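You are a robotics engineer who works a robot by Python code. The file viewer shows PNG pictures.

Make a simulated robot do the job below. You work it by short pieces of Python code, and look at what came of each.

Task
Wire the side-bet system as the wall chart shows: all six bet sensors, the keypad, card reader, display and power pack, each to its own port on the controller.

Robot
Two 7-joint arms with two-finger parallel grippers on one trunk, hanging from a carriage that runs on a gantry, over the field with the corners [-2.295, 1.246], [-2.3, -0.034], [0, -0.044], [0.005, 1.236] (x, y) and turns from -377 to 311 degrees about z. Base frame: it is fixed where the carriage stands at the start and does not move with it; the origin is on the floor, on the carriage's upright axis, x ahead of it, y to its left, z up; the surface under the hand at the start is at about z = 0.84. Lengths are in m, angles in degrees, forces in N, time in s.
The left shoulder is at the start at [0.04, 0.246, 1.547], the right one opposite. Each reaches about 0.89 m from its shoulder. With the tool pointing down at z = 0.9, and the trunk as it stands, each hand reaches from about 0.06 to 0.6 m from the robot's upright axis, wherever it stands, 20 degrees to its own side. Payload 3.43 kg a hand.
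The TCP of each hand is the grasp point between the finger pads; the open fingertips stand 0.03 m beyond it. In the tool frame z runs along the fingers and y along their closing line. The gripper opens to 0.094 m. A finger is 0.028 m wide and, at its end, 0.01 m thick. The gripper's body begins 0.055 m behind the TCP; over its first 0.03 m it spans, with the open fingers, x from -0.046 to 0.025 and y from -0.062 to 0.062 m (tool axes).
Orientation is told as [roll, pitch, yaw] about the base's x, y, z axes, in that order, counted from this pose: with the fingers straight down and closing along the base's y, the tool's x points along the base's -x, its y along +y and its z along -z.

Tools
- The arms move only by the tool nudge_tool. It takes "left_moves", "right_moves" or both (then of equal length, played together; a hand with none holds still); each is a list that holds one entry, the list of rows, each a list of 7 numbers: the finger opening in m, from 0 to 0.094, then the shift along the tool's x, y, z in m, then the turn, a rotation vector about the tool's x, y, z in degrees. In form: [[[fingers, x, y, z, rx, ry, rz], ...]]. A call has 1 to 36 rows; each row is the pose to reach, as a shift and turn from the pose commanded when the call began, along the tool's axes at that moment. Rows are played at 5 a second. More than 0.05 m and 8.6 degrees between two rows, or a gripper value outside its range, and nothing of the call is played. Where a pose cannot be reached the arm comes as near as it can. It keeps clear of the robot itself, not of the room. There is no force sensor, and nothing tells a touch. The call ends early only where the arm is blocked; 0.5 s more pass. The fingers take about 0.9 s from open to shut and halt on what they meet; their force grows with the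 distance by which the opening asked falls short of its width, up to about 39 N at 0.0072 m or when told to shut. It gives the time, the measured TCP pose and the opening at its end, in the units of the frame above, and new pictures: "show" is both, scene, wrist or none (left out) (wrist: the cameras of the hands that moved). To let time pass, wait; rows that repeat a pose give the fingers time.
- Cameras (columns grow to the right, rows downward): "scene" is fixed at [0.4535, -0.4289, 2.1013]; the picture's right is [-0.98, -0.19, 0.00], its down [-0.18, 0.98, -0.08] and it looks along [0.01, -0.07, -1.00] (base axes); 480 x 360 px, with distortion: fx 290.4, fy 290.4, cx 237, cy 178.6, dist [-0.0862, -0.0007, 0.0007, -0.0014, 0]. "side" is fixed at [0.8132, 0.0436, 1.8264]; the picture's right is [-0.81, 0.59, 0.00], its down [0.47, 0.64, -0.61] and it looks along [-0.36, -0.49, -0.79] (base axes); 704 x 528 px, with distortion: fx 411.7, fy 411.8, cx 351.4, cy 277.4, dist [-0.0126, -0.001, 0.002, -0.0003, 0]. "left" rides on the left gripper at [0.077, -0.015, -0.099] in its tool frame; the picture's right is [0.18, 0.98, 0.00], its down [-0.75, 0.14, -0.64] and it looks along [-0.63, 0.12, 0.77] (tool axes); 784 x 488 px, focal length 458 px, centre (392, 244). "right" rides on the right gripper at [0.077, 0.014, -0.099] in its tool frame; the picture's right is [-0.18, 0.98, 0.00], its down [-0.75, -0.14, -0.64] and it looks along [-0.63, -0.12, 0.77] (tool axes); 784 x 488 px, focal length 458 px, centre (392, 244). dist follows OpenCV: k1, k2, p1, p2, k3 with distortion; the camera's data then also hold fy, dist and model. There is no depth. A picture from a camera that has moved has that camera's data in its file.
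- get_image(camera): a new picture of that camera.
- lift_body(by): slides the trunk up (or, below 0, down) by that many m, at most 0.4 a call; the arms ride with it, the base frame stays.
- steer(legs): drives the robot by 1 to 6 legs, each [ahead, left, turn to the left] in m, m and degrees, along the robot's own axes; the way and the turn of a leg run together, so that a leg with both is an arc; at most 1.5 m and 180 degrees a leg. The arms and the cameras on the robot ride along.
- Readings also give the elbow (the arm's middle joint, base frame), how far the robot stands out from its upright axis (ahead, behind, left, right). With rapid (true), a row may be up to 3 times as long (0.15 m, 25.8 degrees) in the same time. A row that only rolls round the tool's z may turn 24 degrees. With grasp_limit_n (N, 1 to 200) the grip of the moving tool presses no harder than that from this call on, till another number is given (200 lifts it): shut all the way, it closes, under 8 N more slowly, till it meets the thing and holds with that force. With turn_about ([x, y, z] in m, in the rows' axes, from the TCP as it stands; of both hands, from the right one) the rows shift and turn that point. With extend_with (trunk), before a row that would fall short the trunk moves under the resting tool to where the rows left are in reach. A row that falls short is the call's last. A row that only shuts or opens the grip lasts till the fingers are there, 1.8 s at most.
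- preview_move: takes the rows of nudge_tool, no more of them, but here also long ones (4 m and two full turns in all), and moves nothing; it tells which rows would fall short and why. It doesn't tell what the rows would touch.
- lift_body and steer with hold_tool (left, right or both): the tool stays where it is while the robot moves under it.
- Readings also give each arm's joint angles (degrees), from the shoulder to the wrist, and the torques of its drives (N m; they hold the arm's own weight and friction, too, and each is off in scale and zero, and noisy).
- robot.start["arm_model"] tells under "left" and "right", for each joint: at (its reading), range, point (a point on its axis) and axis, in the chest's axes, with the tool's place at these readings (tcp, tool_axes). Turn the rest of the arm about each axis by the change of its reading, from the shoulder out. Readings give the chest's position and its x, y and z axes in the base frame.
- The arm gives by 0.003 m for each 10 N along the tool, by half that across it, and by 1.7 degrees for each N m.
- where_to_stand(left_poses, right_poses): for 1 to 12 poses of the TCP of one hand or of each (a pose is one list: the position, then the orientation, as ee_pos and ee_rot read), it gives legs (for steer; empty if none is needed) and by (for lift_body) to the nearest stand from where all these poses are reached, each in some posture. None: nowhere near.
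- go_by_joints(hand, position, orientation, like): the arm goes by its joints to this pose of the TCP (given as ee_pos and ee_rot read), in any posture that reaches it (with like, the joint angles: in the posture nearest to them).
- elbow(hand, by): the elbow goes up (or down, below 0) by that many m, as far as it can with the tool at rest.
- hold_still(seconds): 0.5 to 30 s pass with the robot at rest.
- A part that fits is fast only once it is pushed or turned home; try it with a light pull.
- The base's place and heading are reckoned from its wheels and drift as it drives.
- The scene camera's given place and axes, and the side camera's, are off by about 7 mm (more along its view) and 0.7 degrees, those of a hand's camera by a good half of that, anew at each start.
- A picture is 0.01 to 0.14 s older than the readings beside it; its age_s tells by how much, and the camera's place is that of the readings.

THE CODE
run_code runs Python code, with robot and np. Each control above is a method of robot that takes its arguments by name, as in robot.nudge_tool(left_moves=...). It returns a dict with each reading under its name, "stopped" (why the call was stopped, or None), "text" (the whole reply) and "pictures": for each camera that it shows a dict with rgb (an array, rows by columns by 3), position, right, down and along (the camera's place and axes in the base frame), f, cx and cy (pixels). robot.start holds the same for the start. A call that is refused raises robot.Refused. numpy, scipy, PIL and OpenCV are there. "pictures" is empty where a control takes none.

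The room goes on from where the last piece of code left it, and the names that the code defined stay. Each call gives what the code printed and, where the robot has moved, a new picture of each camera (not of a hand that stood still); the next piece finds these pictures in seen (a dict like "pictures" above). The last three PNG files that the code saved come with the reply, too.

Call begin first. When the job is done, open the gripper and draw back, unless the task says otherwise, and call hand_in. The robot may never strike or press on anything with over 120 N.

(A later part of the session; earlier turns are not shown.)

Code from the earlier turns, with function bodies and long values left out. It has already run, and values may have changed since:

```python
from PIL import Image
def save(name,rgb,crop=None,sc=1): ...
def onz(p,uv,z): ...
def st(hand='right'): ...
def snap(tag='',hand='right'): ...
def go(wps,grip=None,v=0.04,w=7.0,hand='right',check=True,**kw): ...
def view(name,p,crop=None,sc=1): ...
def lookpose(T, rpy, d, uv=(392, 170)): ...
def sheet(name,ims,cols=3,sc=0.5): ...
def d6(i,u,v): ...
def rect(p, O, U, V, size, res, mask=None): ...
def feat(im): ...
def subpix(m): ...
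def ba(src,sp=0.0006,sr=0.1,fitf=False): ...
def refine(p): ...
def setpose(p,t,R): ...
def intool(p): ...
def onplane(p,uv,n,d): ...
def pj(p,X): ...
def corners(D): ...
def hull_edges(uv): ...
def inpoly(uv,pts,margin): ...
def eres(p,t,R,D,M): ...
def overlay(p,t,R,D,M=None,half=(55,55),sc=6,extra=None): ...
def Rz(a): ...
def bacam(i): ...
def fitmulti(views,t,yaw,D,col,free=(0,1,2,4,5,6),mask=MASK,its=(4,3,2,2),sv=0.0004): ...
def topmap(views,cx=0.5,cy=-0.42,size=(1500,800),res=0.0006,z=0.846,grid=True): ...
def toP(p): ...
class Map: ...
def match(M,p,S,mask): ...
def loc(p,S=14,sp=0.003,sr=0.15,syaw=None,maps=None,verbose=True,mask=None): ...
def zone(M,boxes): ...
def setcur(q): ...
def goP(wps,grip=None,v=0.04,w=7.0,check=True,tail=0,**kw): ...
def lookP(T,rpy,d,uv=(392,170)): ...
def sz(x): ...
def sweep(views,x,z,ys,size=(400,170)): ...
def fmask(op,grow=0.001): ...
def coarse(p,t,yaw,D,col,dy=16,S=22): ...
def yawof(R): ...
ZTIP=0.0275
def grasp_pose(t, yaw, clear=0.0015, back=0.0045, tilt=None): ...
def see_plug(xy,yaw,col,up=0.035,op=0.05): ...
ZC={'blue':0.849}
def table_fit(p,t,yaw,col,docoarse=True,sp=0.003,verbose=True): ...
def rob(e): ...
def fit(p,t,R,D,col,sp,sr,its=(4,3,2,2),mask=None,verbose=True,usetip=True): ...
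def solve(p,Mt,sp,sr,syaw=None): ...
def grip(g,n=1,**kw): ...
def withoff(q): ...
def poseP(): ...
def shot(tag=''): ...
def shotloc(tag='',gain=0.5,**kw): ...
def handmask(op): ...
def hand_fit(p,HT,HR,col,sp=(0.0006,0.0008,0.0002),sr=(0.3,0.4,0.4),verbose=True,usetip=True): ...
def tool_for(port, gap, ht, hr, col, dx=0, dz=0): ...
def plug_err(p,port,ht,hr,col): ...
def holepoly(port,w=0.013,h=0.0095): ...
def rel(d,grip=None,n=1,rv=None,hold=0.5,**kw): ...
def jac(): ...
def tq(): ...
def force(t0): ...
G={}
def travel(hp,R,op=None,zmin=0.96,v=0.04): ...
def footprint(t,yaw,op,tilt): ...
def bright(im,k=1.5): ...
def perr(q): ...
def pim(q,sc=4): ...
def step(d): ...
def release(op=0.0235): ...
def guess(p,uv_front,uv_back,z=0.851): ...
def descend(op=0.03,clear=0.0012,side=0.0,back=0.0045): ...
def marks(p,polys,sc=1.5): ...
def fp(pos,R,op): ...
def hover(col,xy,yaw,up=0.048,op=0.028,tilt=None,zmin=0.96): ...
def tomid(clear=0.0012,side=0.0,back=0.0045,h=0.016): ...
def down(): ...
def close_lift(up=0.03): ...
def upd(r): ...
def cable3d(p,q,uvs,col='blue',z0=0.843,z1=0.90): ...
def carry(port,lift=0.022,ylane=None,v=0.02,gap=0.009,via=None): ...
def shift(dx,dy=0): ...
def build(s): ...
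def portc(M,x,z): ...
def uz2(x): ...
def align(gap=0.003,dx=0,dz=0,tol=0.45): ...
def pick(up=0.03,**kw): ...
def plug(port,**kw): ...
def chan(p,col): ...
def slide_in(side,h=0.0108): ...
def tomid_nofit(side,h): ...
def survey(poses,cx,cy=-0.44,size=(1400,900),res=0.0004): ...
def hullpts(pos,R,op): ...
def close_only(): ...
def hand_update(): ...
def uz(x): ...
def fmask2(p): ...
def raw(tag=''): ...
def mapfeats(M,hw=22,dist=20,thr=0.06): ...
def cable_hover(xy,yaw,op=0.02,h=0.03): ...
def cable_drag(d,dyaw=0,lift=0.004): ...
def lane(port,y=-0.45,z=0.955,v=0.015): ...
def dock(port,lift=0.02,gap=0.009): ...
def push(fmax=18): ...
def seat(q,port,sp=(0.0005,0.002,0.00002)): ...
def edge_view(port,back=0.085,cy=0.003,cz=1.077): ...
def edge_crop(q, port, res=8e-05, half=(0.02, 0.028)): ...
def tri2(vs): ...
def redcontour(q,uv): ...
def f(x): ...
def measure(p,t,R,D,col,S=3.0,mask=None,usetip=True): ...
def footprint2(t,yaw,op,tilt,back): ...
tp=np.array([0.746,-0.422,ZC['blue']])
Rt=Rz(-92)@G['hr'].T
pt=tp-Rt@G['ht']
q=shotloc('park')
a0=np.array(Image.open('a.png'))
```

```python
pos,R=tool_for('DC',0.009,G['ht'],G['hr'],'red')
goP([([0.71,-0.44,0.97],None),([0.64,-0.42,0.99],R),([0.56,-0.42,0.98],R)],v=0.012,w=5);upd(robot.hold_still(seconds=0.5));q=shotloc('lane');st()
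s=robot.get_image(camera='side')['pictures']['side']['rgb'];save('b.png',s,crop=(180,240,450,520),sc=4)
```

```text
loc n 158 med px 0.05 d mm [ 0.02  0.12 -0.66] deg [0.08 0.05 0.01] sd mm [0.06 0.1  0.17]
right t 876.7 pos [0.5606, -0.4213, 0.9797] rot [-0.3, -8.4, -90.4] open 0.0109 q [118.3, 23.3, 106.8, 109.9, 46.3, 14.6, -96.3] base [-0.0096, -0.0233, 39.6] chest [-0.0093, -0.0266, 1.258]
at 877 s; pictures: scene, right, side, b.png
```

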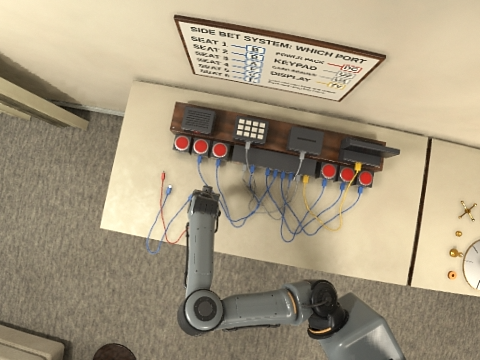

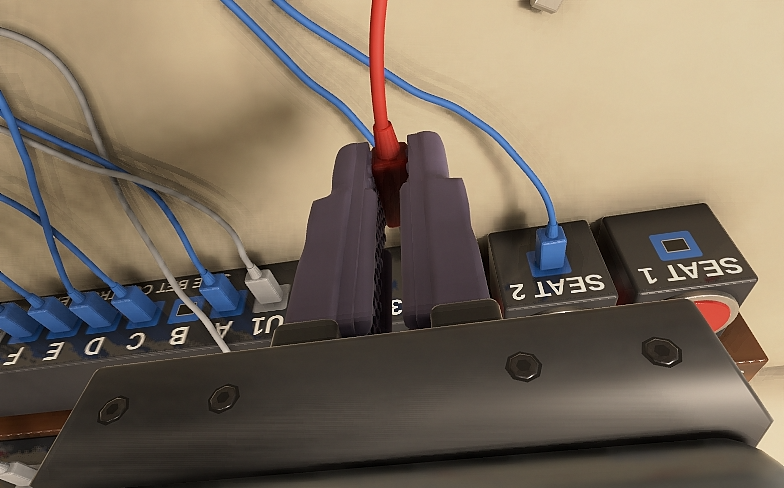

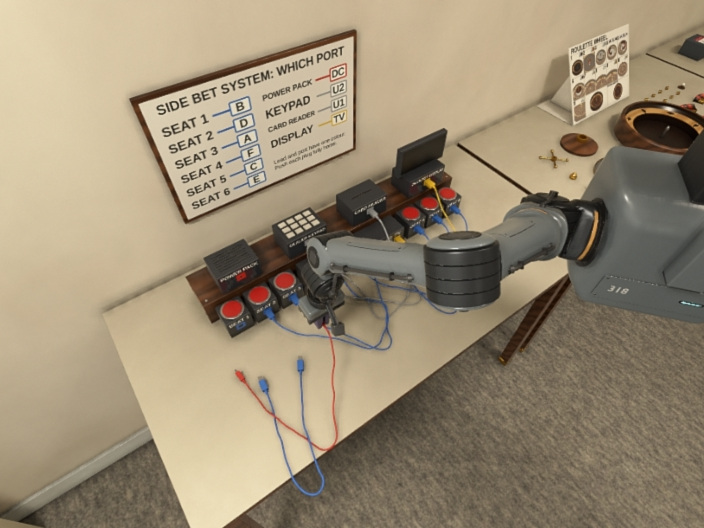

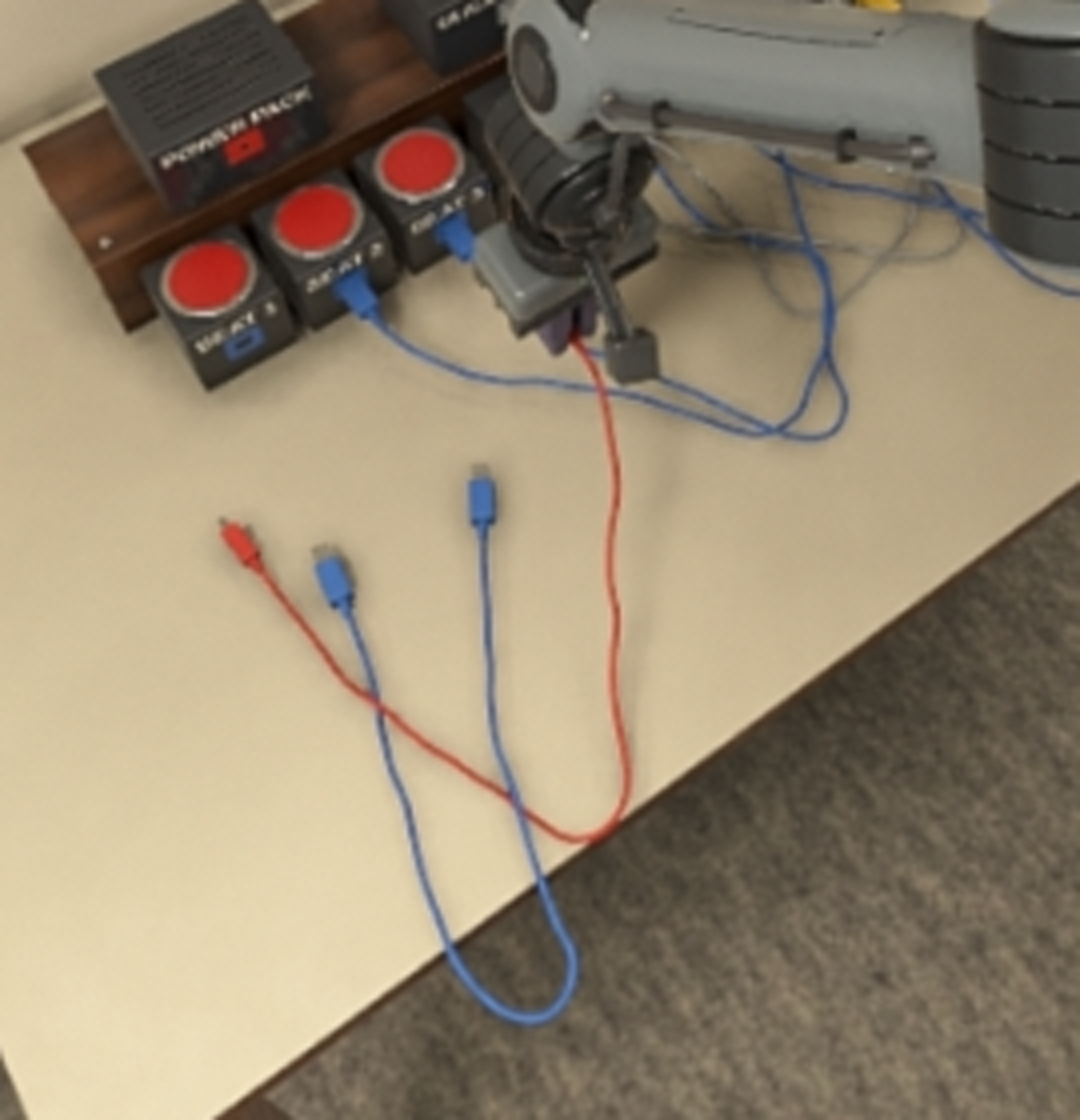

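```python
goP([([0.50,-0.46,0.965],R),([pos[0],-0.505,0.935],R)],v=0.01,w=5);upd(robot.hold_still(seconds=0.5));q=shotloc('lane')
G['port']='DC'
goP([(pos+[0,0.008,0.012],R)],v=0.012);upd(robot.hold_still(seconds=0.5));q=shotloc('over',verbose=False);print('over',np.round(perr(q)[0],1),q['located'])
goP([(pos+[0,0,0.006],R),(pos,R)],v=0.007);upd(robot.hold_still(seconds=0.5));align();save('a.png',G['ims'][0],sc=1.5);st()
```

```text
loc n 120 med px 0.07 d mm [0.26 0.13 0.35] deg [-0.01  0.18 -0.05] sd mm [0.04 0.04 0.06]
over [-0.5 17.5 11.3] True
loc n 83 med px 0.07 d mm [ 0.57 -0.29  1.06] deg [ 0.1   0.02 -0.05] sd mm [0.04 0.02 0.04]
align [ 1.06 10.24 -0.67] [0.1  0.1  0.13] True
align [0.44 2.63 0.79] [0.09 0.09 0.13] True
align [ 0.42  2.67 -0.3 ] [0.09 0.1  0.13] True
fit n 13 mad 0.15 d mm [ 0.1  -0.25  0.01] deg [0. 0. 0.]
right t 885.9 pos [0.4763, -0.5473, 0.9018] rot [0.0, -8.2, -90.2] open 0.0108 q [112.1, 47.7, 107.6, 102.2, 46.1, 4.8, -111.1] base [-0.0096, -0.0233, 39.6] chest [-0.0092, -0.0246, 1.2584]
at 886 s; pictures: scene, right, side, a.png
```

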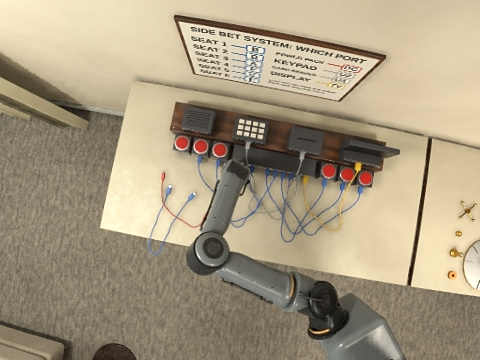

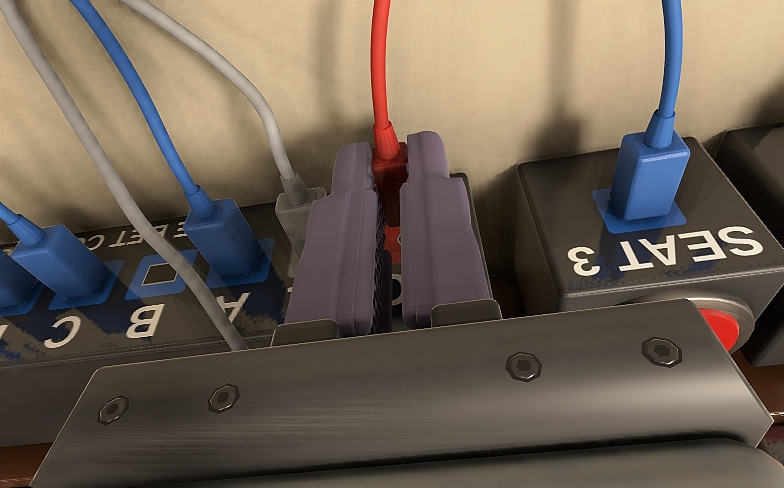

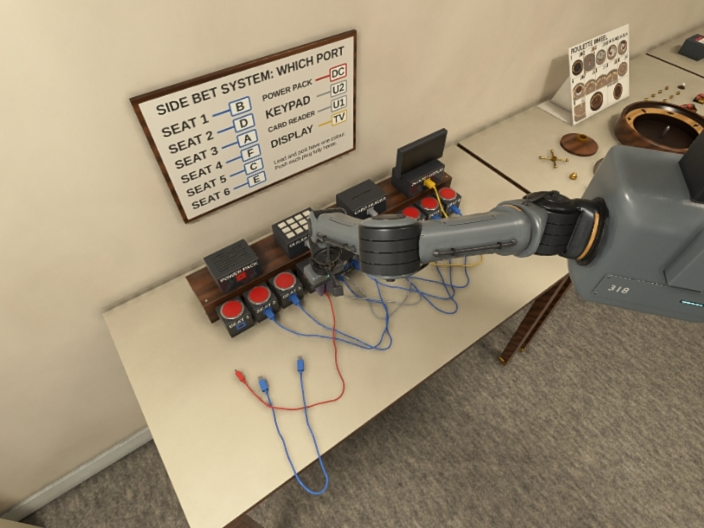

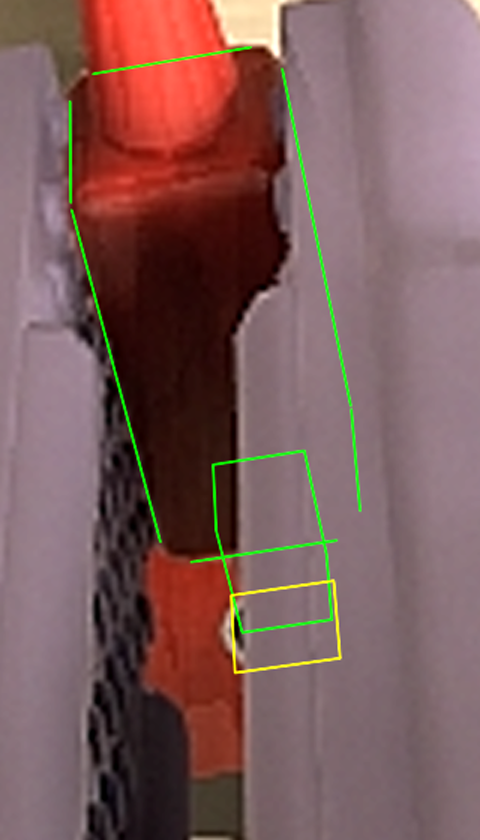

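```python
ok=push();print(ok);st()
```

```text
cmd [ 0.1 -0.3 -0.1] seen [-0.64 -0.15  0.29] [0.06 0.1  0.12] F [ 0.2 -0.1 -0.2] 
cmd [ 0.1 -3.3 -0.1] seen [-0.01 -0.9  -0.82] [ 0.43 -0.01  0.23] F [-1.2 -2.2  2.6] 
cmd [ 0.1 -6.3 -0.1] seen [ 0.01 -2.97 -0.94] [0.48 0.05 0.18] F [-0.4 -4.2  1.1] 
cmd [ 0.1 -9.3 -0.1] seen [ 0.02 -4.31 -0.95] [ 0.86 -0.02  0.26] F [-1.2 -6.2  2.2] 
cmd [  0.1 -12.3  -0.1] seen [ 0.03 -5.86 -0.99] [1.   0.08 0.18] F [  0.2 -10.1  -1.1] 
cmd [  0.1 -15.3  -0.1] seen [ 0.04 -9.72 -1.01] [0.97 0.04 0.18] F [-0.4 -7.8  1.8] 
cmd [  0.1 -18.3  -0.1] seen [ 0.05 -9.75 -1.06] [1.28 0.03 0.19] F [ -0.  -13.5  -0.1] 
True
right t 893.8 pos [0.4767, -0.5603, 0.9012] rot [0.0, -7.0, -90.1] open 0.0108 q [112.2, 50.6, 106.2, 98.8, 48.2, 6.3, -111.4] base [-0.0096, -0.0232, 39.7] chest [-0.0097, -0.023, 1.2584]
at 894 s; pictures: scene, right, side, b.png
```

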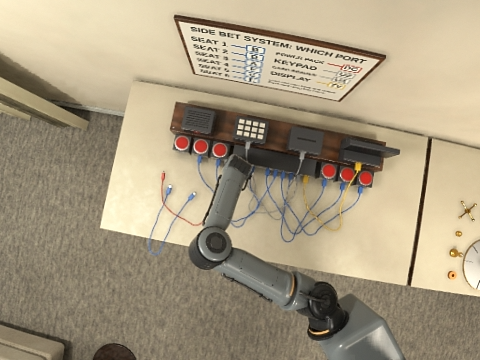

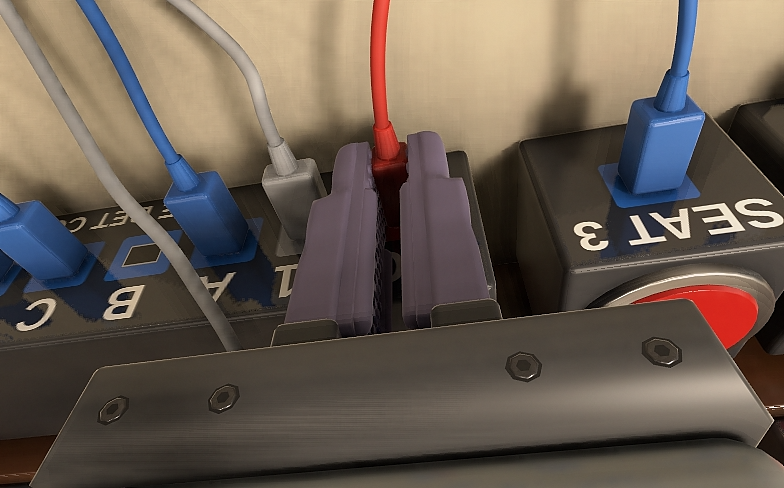

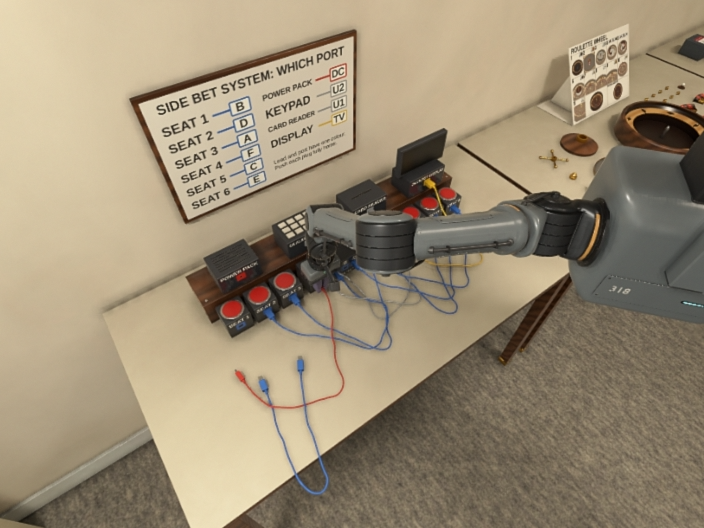

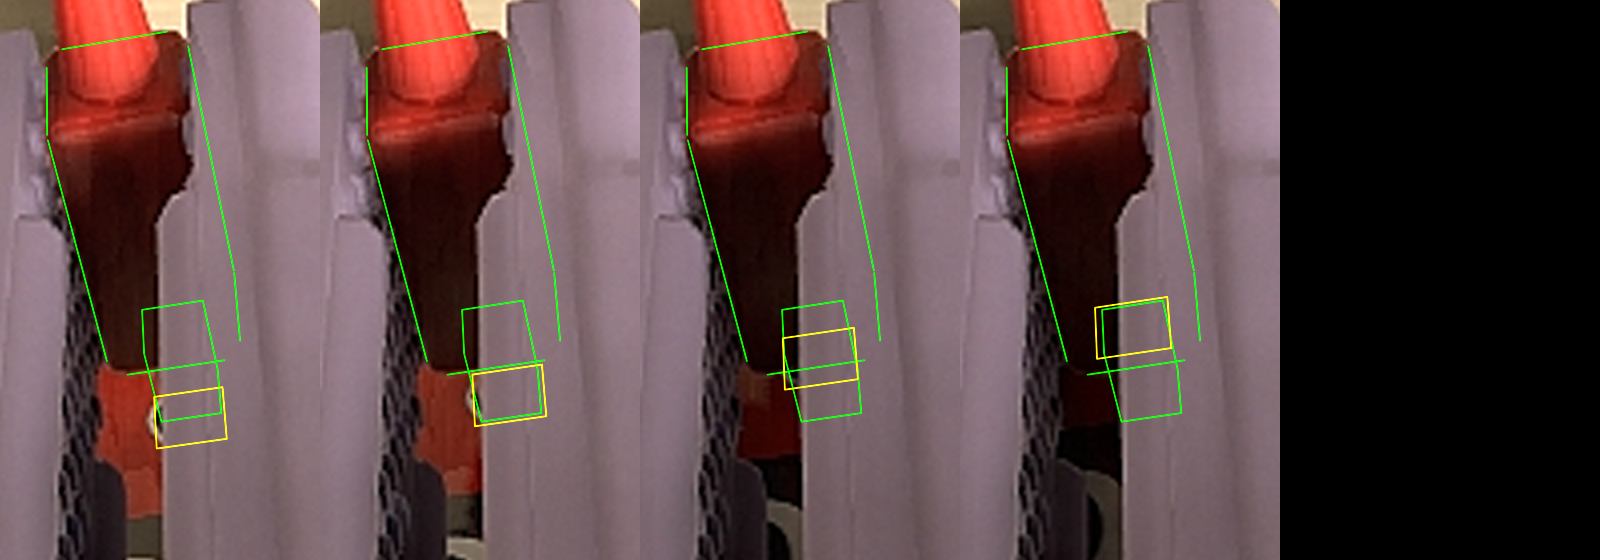

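```python
step([0,-2.5,-0.4]);print(release(op=0.02))
c0=np.array(Image.open('c.png'))
rel([0.01,0.02,0.07],n=4)
Vs=survey([([0.66,-0.42,1.08],[0,8,-90]),([0.72,-0.36,1.08],[0,5,-90]),([0.70,-0.24,1.10],[0,8,-90])],cx=0.62,cy=-0.38,size=(1400,1150));st()
```

```text
cmd [  0.1 -20.8  -0.5] seen [ 0.05 -9.75 -1.08] [1.44 0.05 0.15] F [  1.  -16.6  -1.5] 
cmd [ 0.1 -7.4 -0.5] seen [ 0.03 -9.79 -0.92] [-0.13 -0.11  0.27] F [-3.2  3.9  1.8] 
cmd [ 0.1 -9.4 -0.5] seen [ 0.02 -9.77 -0.93] [ 0.2  -0.05  0.26] F [-2.5  0.3  3.3] 
loc n 109 med px 0.05 d mm [-0.29 -0.87 -0.45] deg [-0.08  0.01  0.01] sd mm [0.03 0.04 0.03]
True
right t 908.5 pos [0.7054, -0.2416, 1.0998] rot [-0.4, 7.7, -90.7] open 0.0937 q [132.2, 18.9, 116.5, 85.0, 60.0, 40.0, -63.3] base [-0.0096, -0.0233, 39.6] chest [-0.0102, -0.026, 1.2565]
at 909 s; pictures: scene, right, side, c.png, a.png
```

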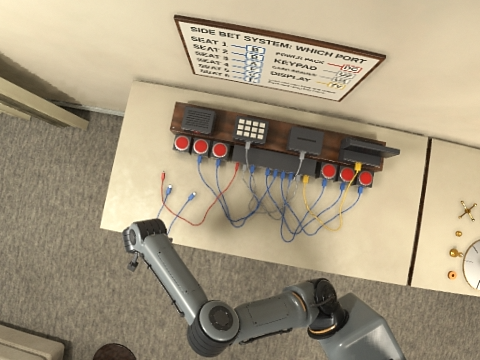

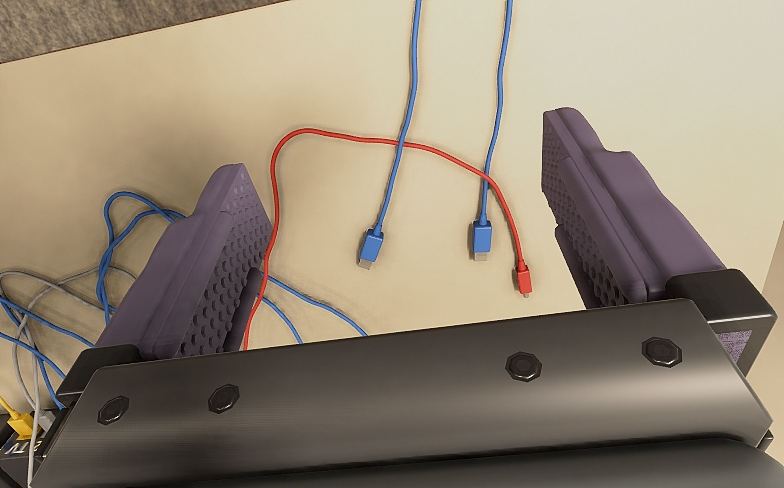

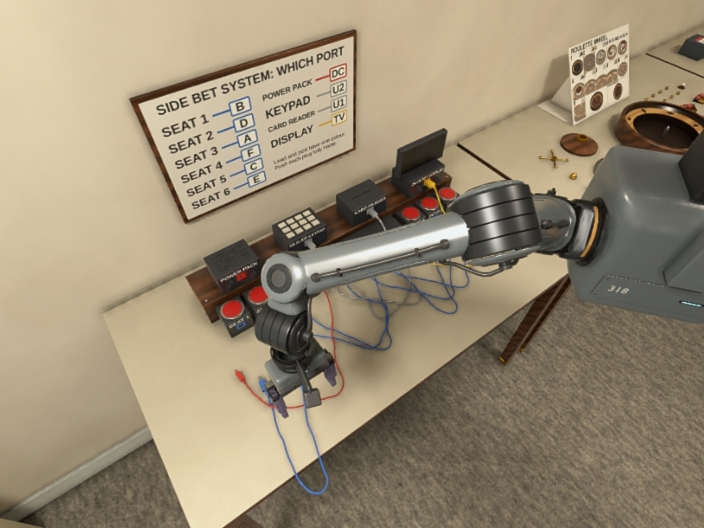

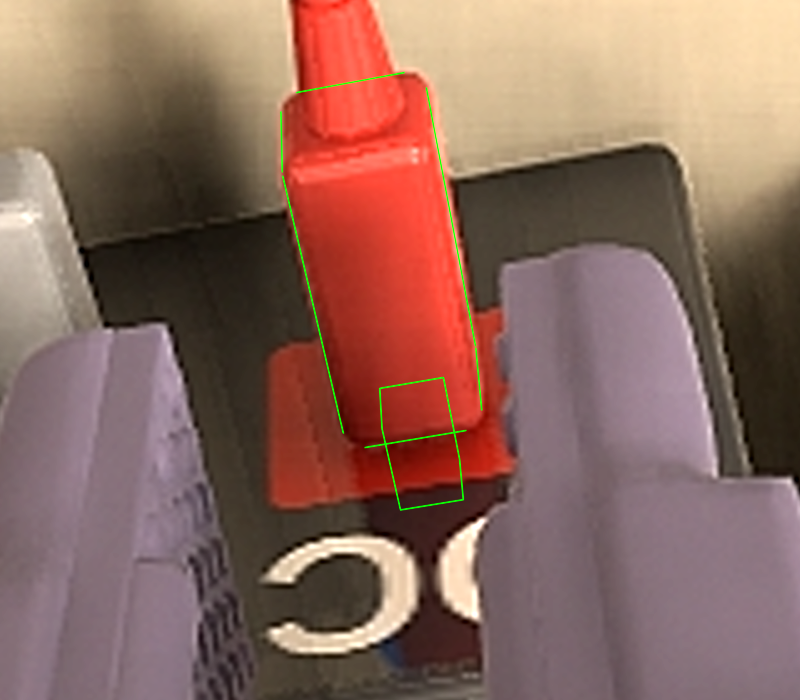

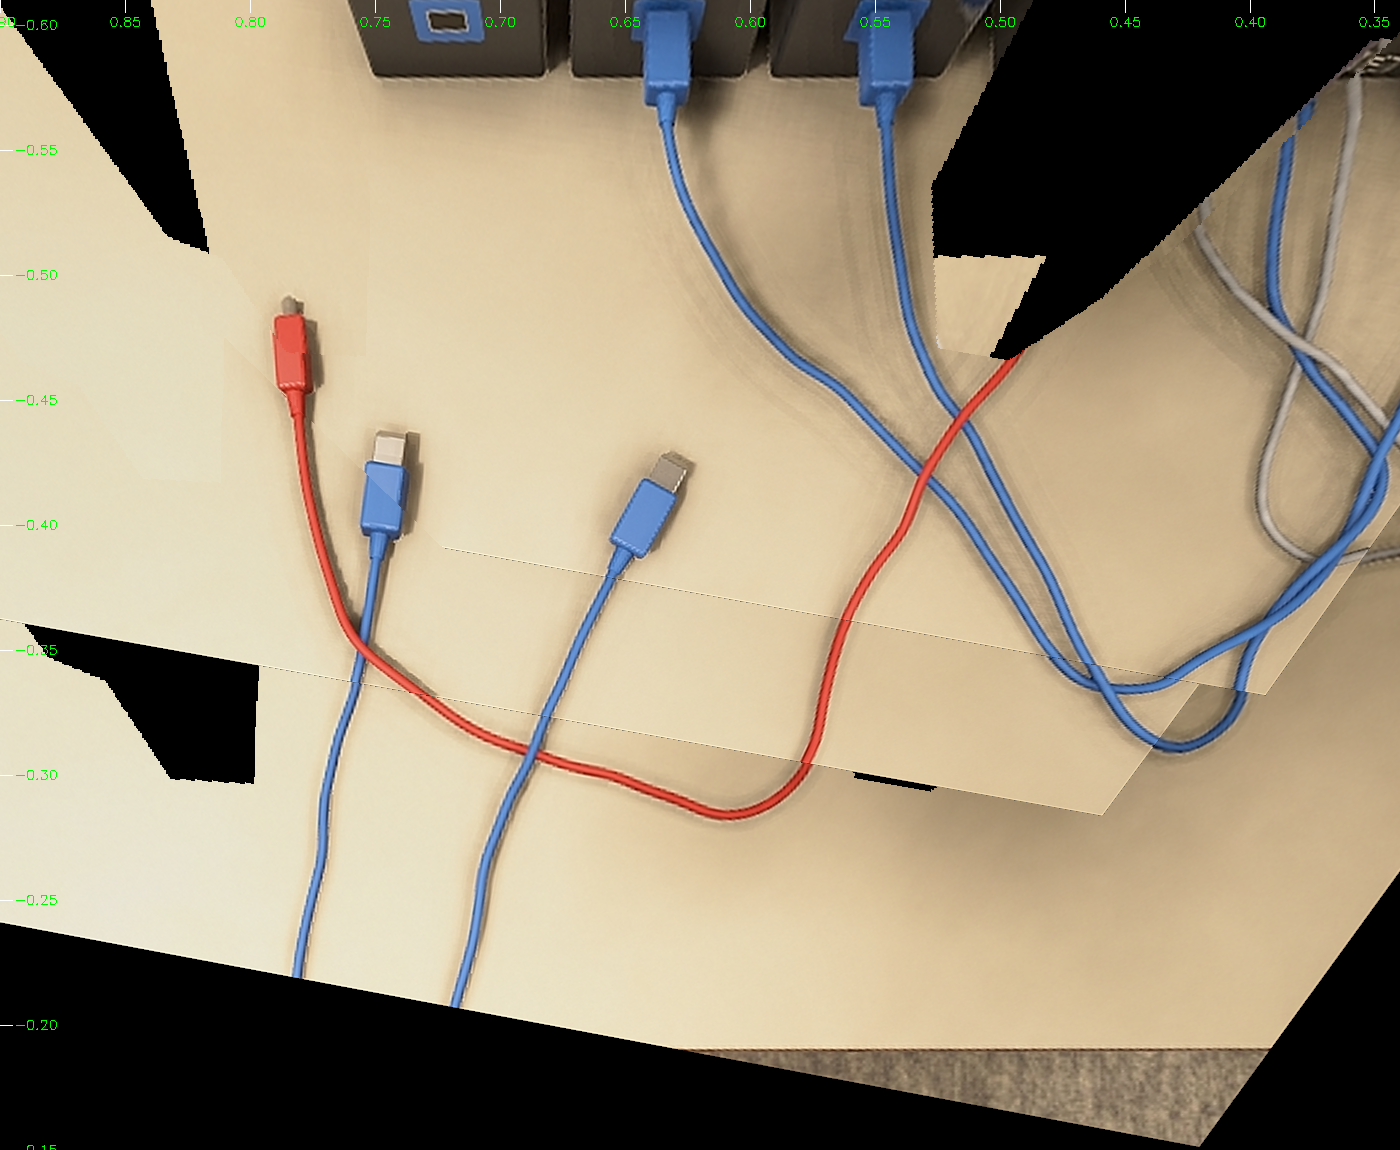

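```python
CV=[]
goP([([0.55,-0.42,1.08],[0,0,-90])],grip=0.094)
for pos,rpy in [([0.45,-0.49,1.04],[0,0,-90]),([0.37,-0.49,1.04],[0,0,-90])]:
    goP([(pos,rpy)],tail=1);upd(robot.hold_still(seconds=0.5));CV.append(shotloc('cv'))
save('a.png',CV[0]['rgb'],sc=1.5);save('b.png',CV[1]['rgb'],sc=1.5)
```

```text
loc n 137 med px 0.06 d mm [ 0.18 -0.68 -1.69] deg [ 0.05 -0.13  0.07] sd mm [0.05 0.09 0.08]
loc n 138 med px 0.05 d mm [ 0.78 -0.1  -1.09] deg [ 0.06 -0.03 -0.05] sd mm [0.07 0.11 0.07]
at 914 s; pictures: scene, right, side, a.png, b.png
```

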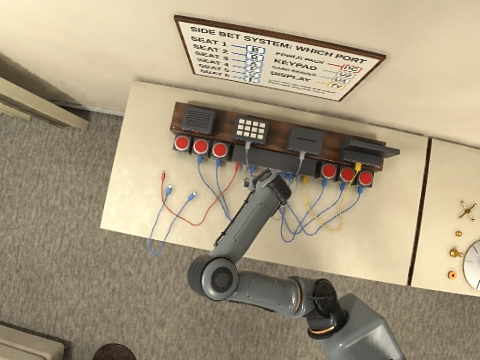

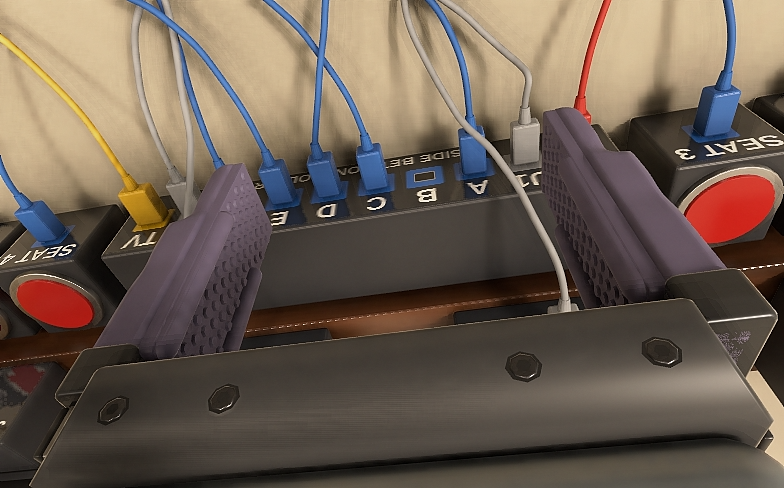

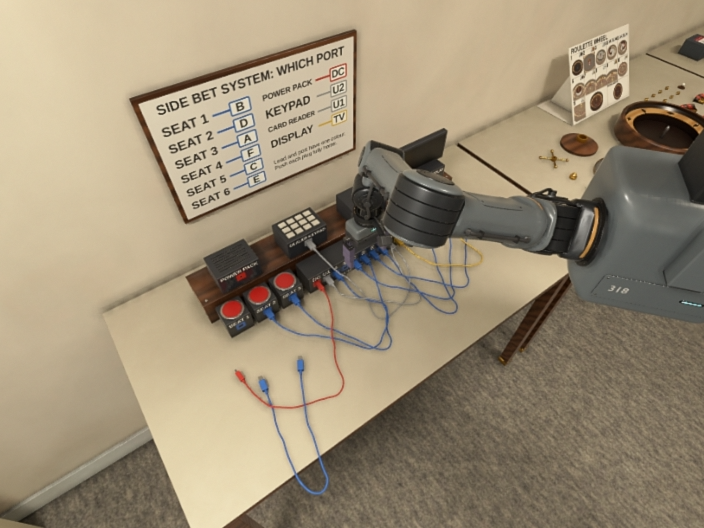

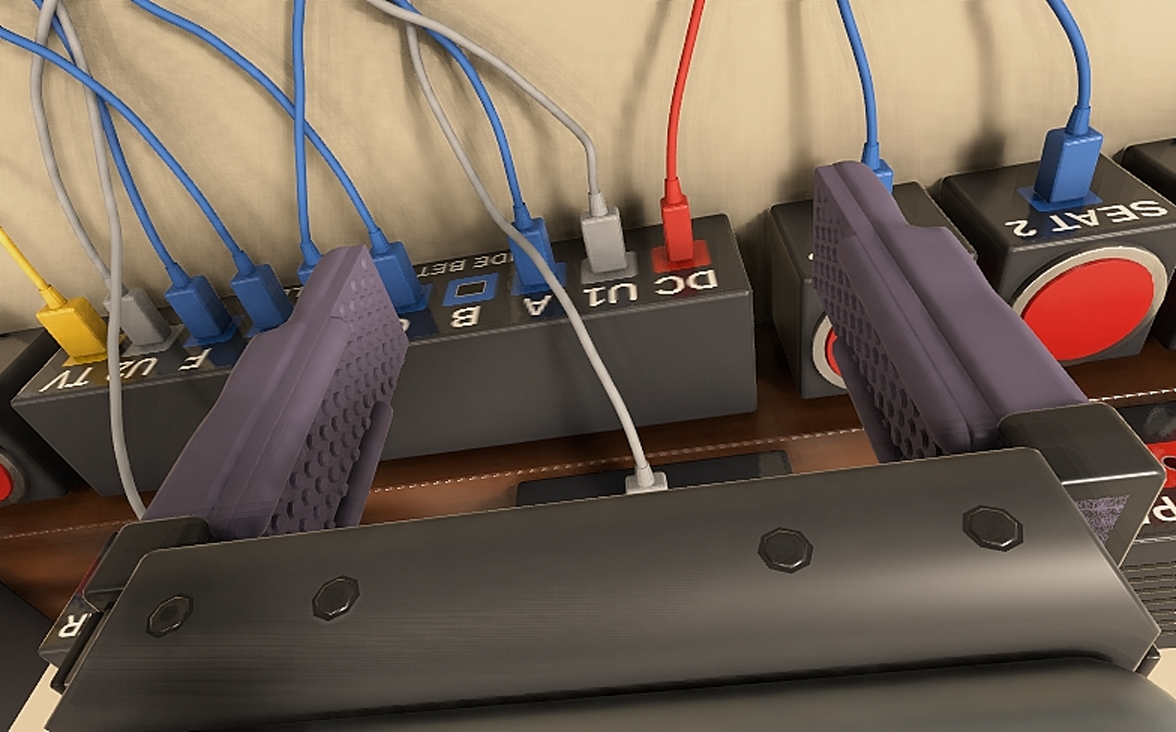

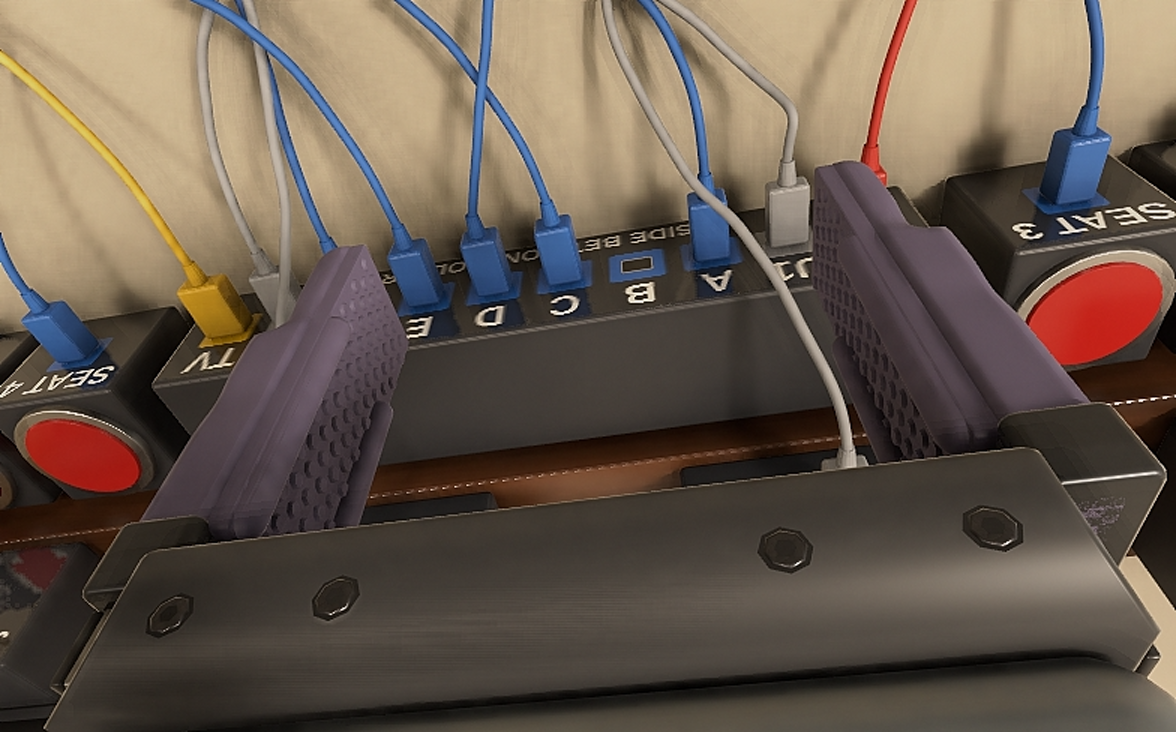

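```python
pa=np.array([(411,30),(418,70),(440,115),(470,175),(500,220),(535,255),(570,310),(605,375),(630,430),(644,468)])/1.5
pb=np.array([(605,0),(612,40),(632,80),(660,130),(690,178),(712,200),(748,238),(785,295),(820,360),(842,410),(847,450)])/1.5
from scipy.interpolate import interp1d
s=np.linspace(0,len(pb)-1,400);PB=interp1d(np.arange(len(pb)),pb,axis=0,kind='cubic')(s)
for uv in pa:
    zs=np.arange(0.843,0.975,0.0003);X=np.array([onz(CV[0],uv,z) for z in zs]);g=pj(CV[1],X)[0]
    d=np.linalg.norm(g[:,None]-PB[None],axis=2).min(1);k=d.argmin();print(X[k].round(4),d[k].round(1))
```

```text
[ 0.3805 -0.4735  0.8475] 9.7
[ 0.3804 -0.4867  0.8559] 0.1
[ 0.3861 -0.5027  0.8658] 0.0
[ 0.3959 -0.5215  0.8862] 0.2
[ 0.4054 -0.5369  0.8988] 0.2
[ 0.4175 -0.5492  0.9093] 0.2
[ 0.4289 -0.5652  0.9279] 0.3
[ 0.4388 -0.5864  0.9447] 0.1
[ 0.4453 -0.6046  0.9582] 0.3
[ 0.4479 -0.6258  0.9597] 0.8
at 914 s; pictures: none, as the robot has not moved
```

```python
hover('blue',(0.637,-0.416),-116,op=0.028,zmin=1.02,up=0.04)
a0=np.array(Image.open('a.png'))
tomid();down();close_only();rel([0,0.003,0.03],n=3);hand_update()
Image.fromarray(a0).save('c.png')
pos,R=tool_for('B',0.007,G['ht'],G['hr'],'blue')
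goP([([0.62,-0.40,0.96],None),([0.55,-0.41,0.975],R),([0.46,-0.42,0.975],R)],v=0.012,w=5);upd(robot.hold_still(seconds=0.5));q=shotloc('lane');st()
s=robot.get_image(camera='side')['pictures']['side']['rgb'];save('b.png',s,crop=(180,240,450,520),sc=4)
```

```text
Traceback (most recent call last):
  File "code28", line 12, in shotloc
    r0=raw(tag);q=withoff(r0);q['located']=False;kw.setdefault('sp',0.0015);kw.setdefault('sr',0.12);l=loc(q,**kw)
  File "code67", line 12, in raw
    q=toP(refine(snap(tag)));q['mask']=fmask2(q);return q
                                       ~~~~~~^^^
  File "code67", line 6, in fmask2
    B_=np.array([[a*0.0135,sg*(op/2+b),c] for a in(-1,1) for b in(0.0,0.018) for c in(-0.042,-0.056)]);cv2.fillConvexPoly(m,cv2.convexHull(np.round(pj(pt_,B_)[0]).astype(np.int32)),0)
                                                                                                                                                    ~~^^^^^^^^
  File "code15", line 5, in pj
    c=(np.atleast_2d(X)-p['position'])@camR(p);return p['f']*c[:,:2]/c[:,2:]+[p['cx'],p['cy']],c[:,2]
                                                      ~^^^^^
KeyError: 'f'
at 918 s; pictures: scene, right, side
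```

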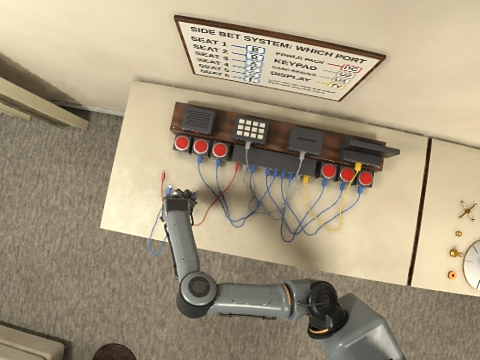

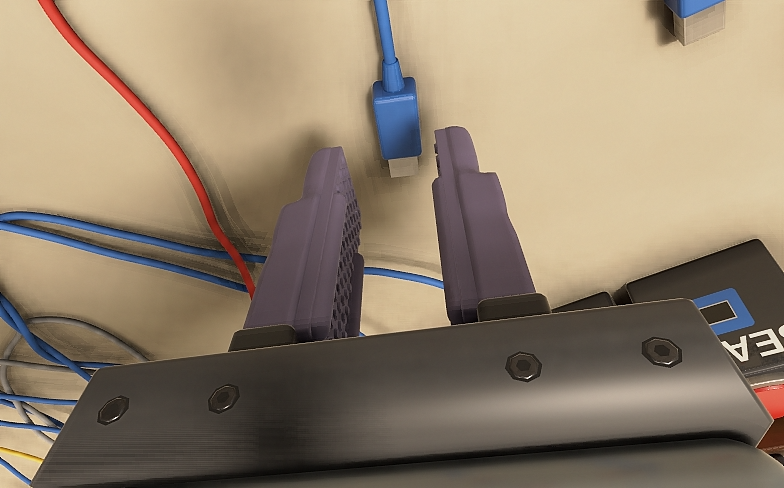

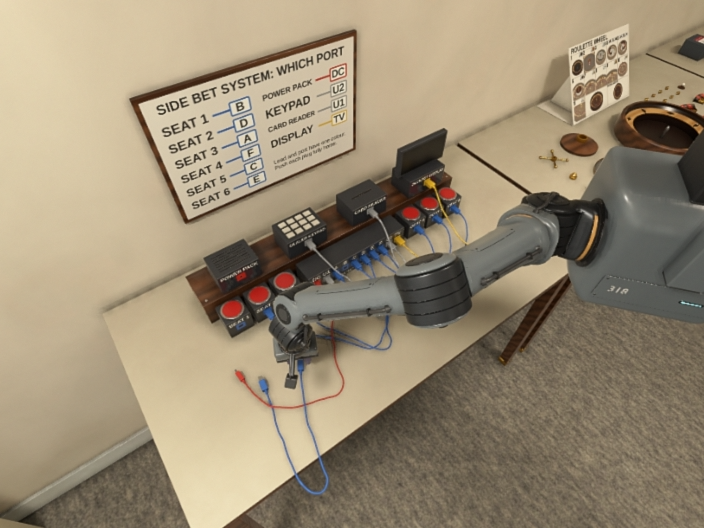

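```python
import types,dis
def gl(code):
    out={i.argval for i in dis.get_instructions(code) if i.opname=='LOAD_GLOBAL'}
    for c in code.co_consts:
        if isinstance(c,types.CodeType): out|=gl(c)
    return out
mine=set('pa pb PB T f r s t R pos pt tp cs e q X g d k u M Ms dv COL RV CV DV EV p a0 c0 xy yw H v ims Rt R2 t2 Dn yaw zs uv rpy rows cam back ok n i'.split())
for n_,f_ in list(globals().items()):
    if isinstance(f_,types.FunctionType):
        u_=gl(f_.__code__)&mine
        if u_: print(n_,u_)
pa=G['pd'];print(pa['f'],pa['cx'],pa['cy'])
```

```text
fmask {'pa'}
handmask {'pa'}
fmask2 {'pa'}
f {'cs'}
seat {'COL'}
edge_crop {'COL'}
458.4 392.0 244.0
at 918 s; pictures: none, as the robot has not moved
```

```python
hover('blue',(0.637,-0.416),-116,op=0.028,zmin=1.02,up=0.04)
a0=np.array(Image.open('a.png'))
tomid();down();close_only();rel([0,0.003,0.03],n=3);hand_update()
Image.fromarray(a0).save('c.png')
pos,R=tool_for('B',0.007,G['ht'],G['hr'],'blue')
goP([([0.62,-0.40,0.96],None),([0.55,-0.41,0.975],R),([0.46,-0.42,0.975],R)],v=0.012,w=5);upd(robot.hold_still(seconds=0.5));q=shotloc('lane');st()
s=robot.get_image(camera='side')['pictures']['side']['rgb'];save('b.png',s,crop=(180,240,450,520),sc=4)
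```

```text
loc n 15 med px 0.05 d mm [0.54 1.14 0.68] deg [-0.01  0.05  0.02] sd mm [0.38 0.59 0.39]
fit n 143 mad 0.15 d mm [0.62 0.54 0.  ] deg [-0.   0.   0.6]
plug [ 0.6364 -0.413   0.849 ] -119.4
fit n 150 mad 0.22 d mm [-0.48 -0.23 -0.  ] deg [-0.  -0.   0.2]
plug moved [ 0.   0.5 -0. ] 0.2
fit n 156 mad 0.24 d mm [-1.1   0.11 -0.  ] deg [-0.  -0.  -0.2]
down: off by mm [-0.48 -0.74 -0.29] plug moved [ 0.6  0.9 -0. ] -0.2 False
opening 0.0151
loc n 10 med px 0.05 d mm [-0.47 -0.3   0.65] deg [-0.01  0.   -0.01] sd mm [0.39 0.72 0.42]
fit n 82 mad 0.30 d mm [ 0.1   0.1  -0.02] deg [ 0.  -0.1 -0.1]
in hand [-0.0174 -0.0005  0.0268] pitch 9.92
loc n 157 med px 0.04 d mm [-0.35 -0.62 -0.95] deg [-0.    0.09  0.07] sd mm [0.05 0.11 0.22]
right t 931.1 pos [0.4609, -0.4205, 0.9739] rot [-0.1, -9.9, -90.4] open 0.0151 q [113.9, 20.9, 102.0, 127.5, 50.8, 2.7, -108.4] base [-0.0096, -0.0233, 39.6] chest [-0.0097, -0.0244, 1.2568]
at 931 s; pictures: scene, right, side, a.png, c.png, b.png
```

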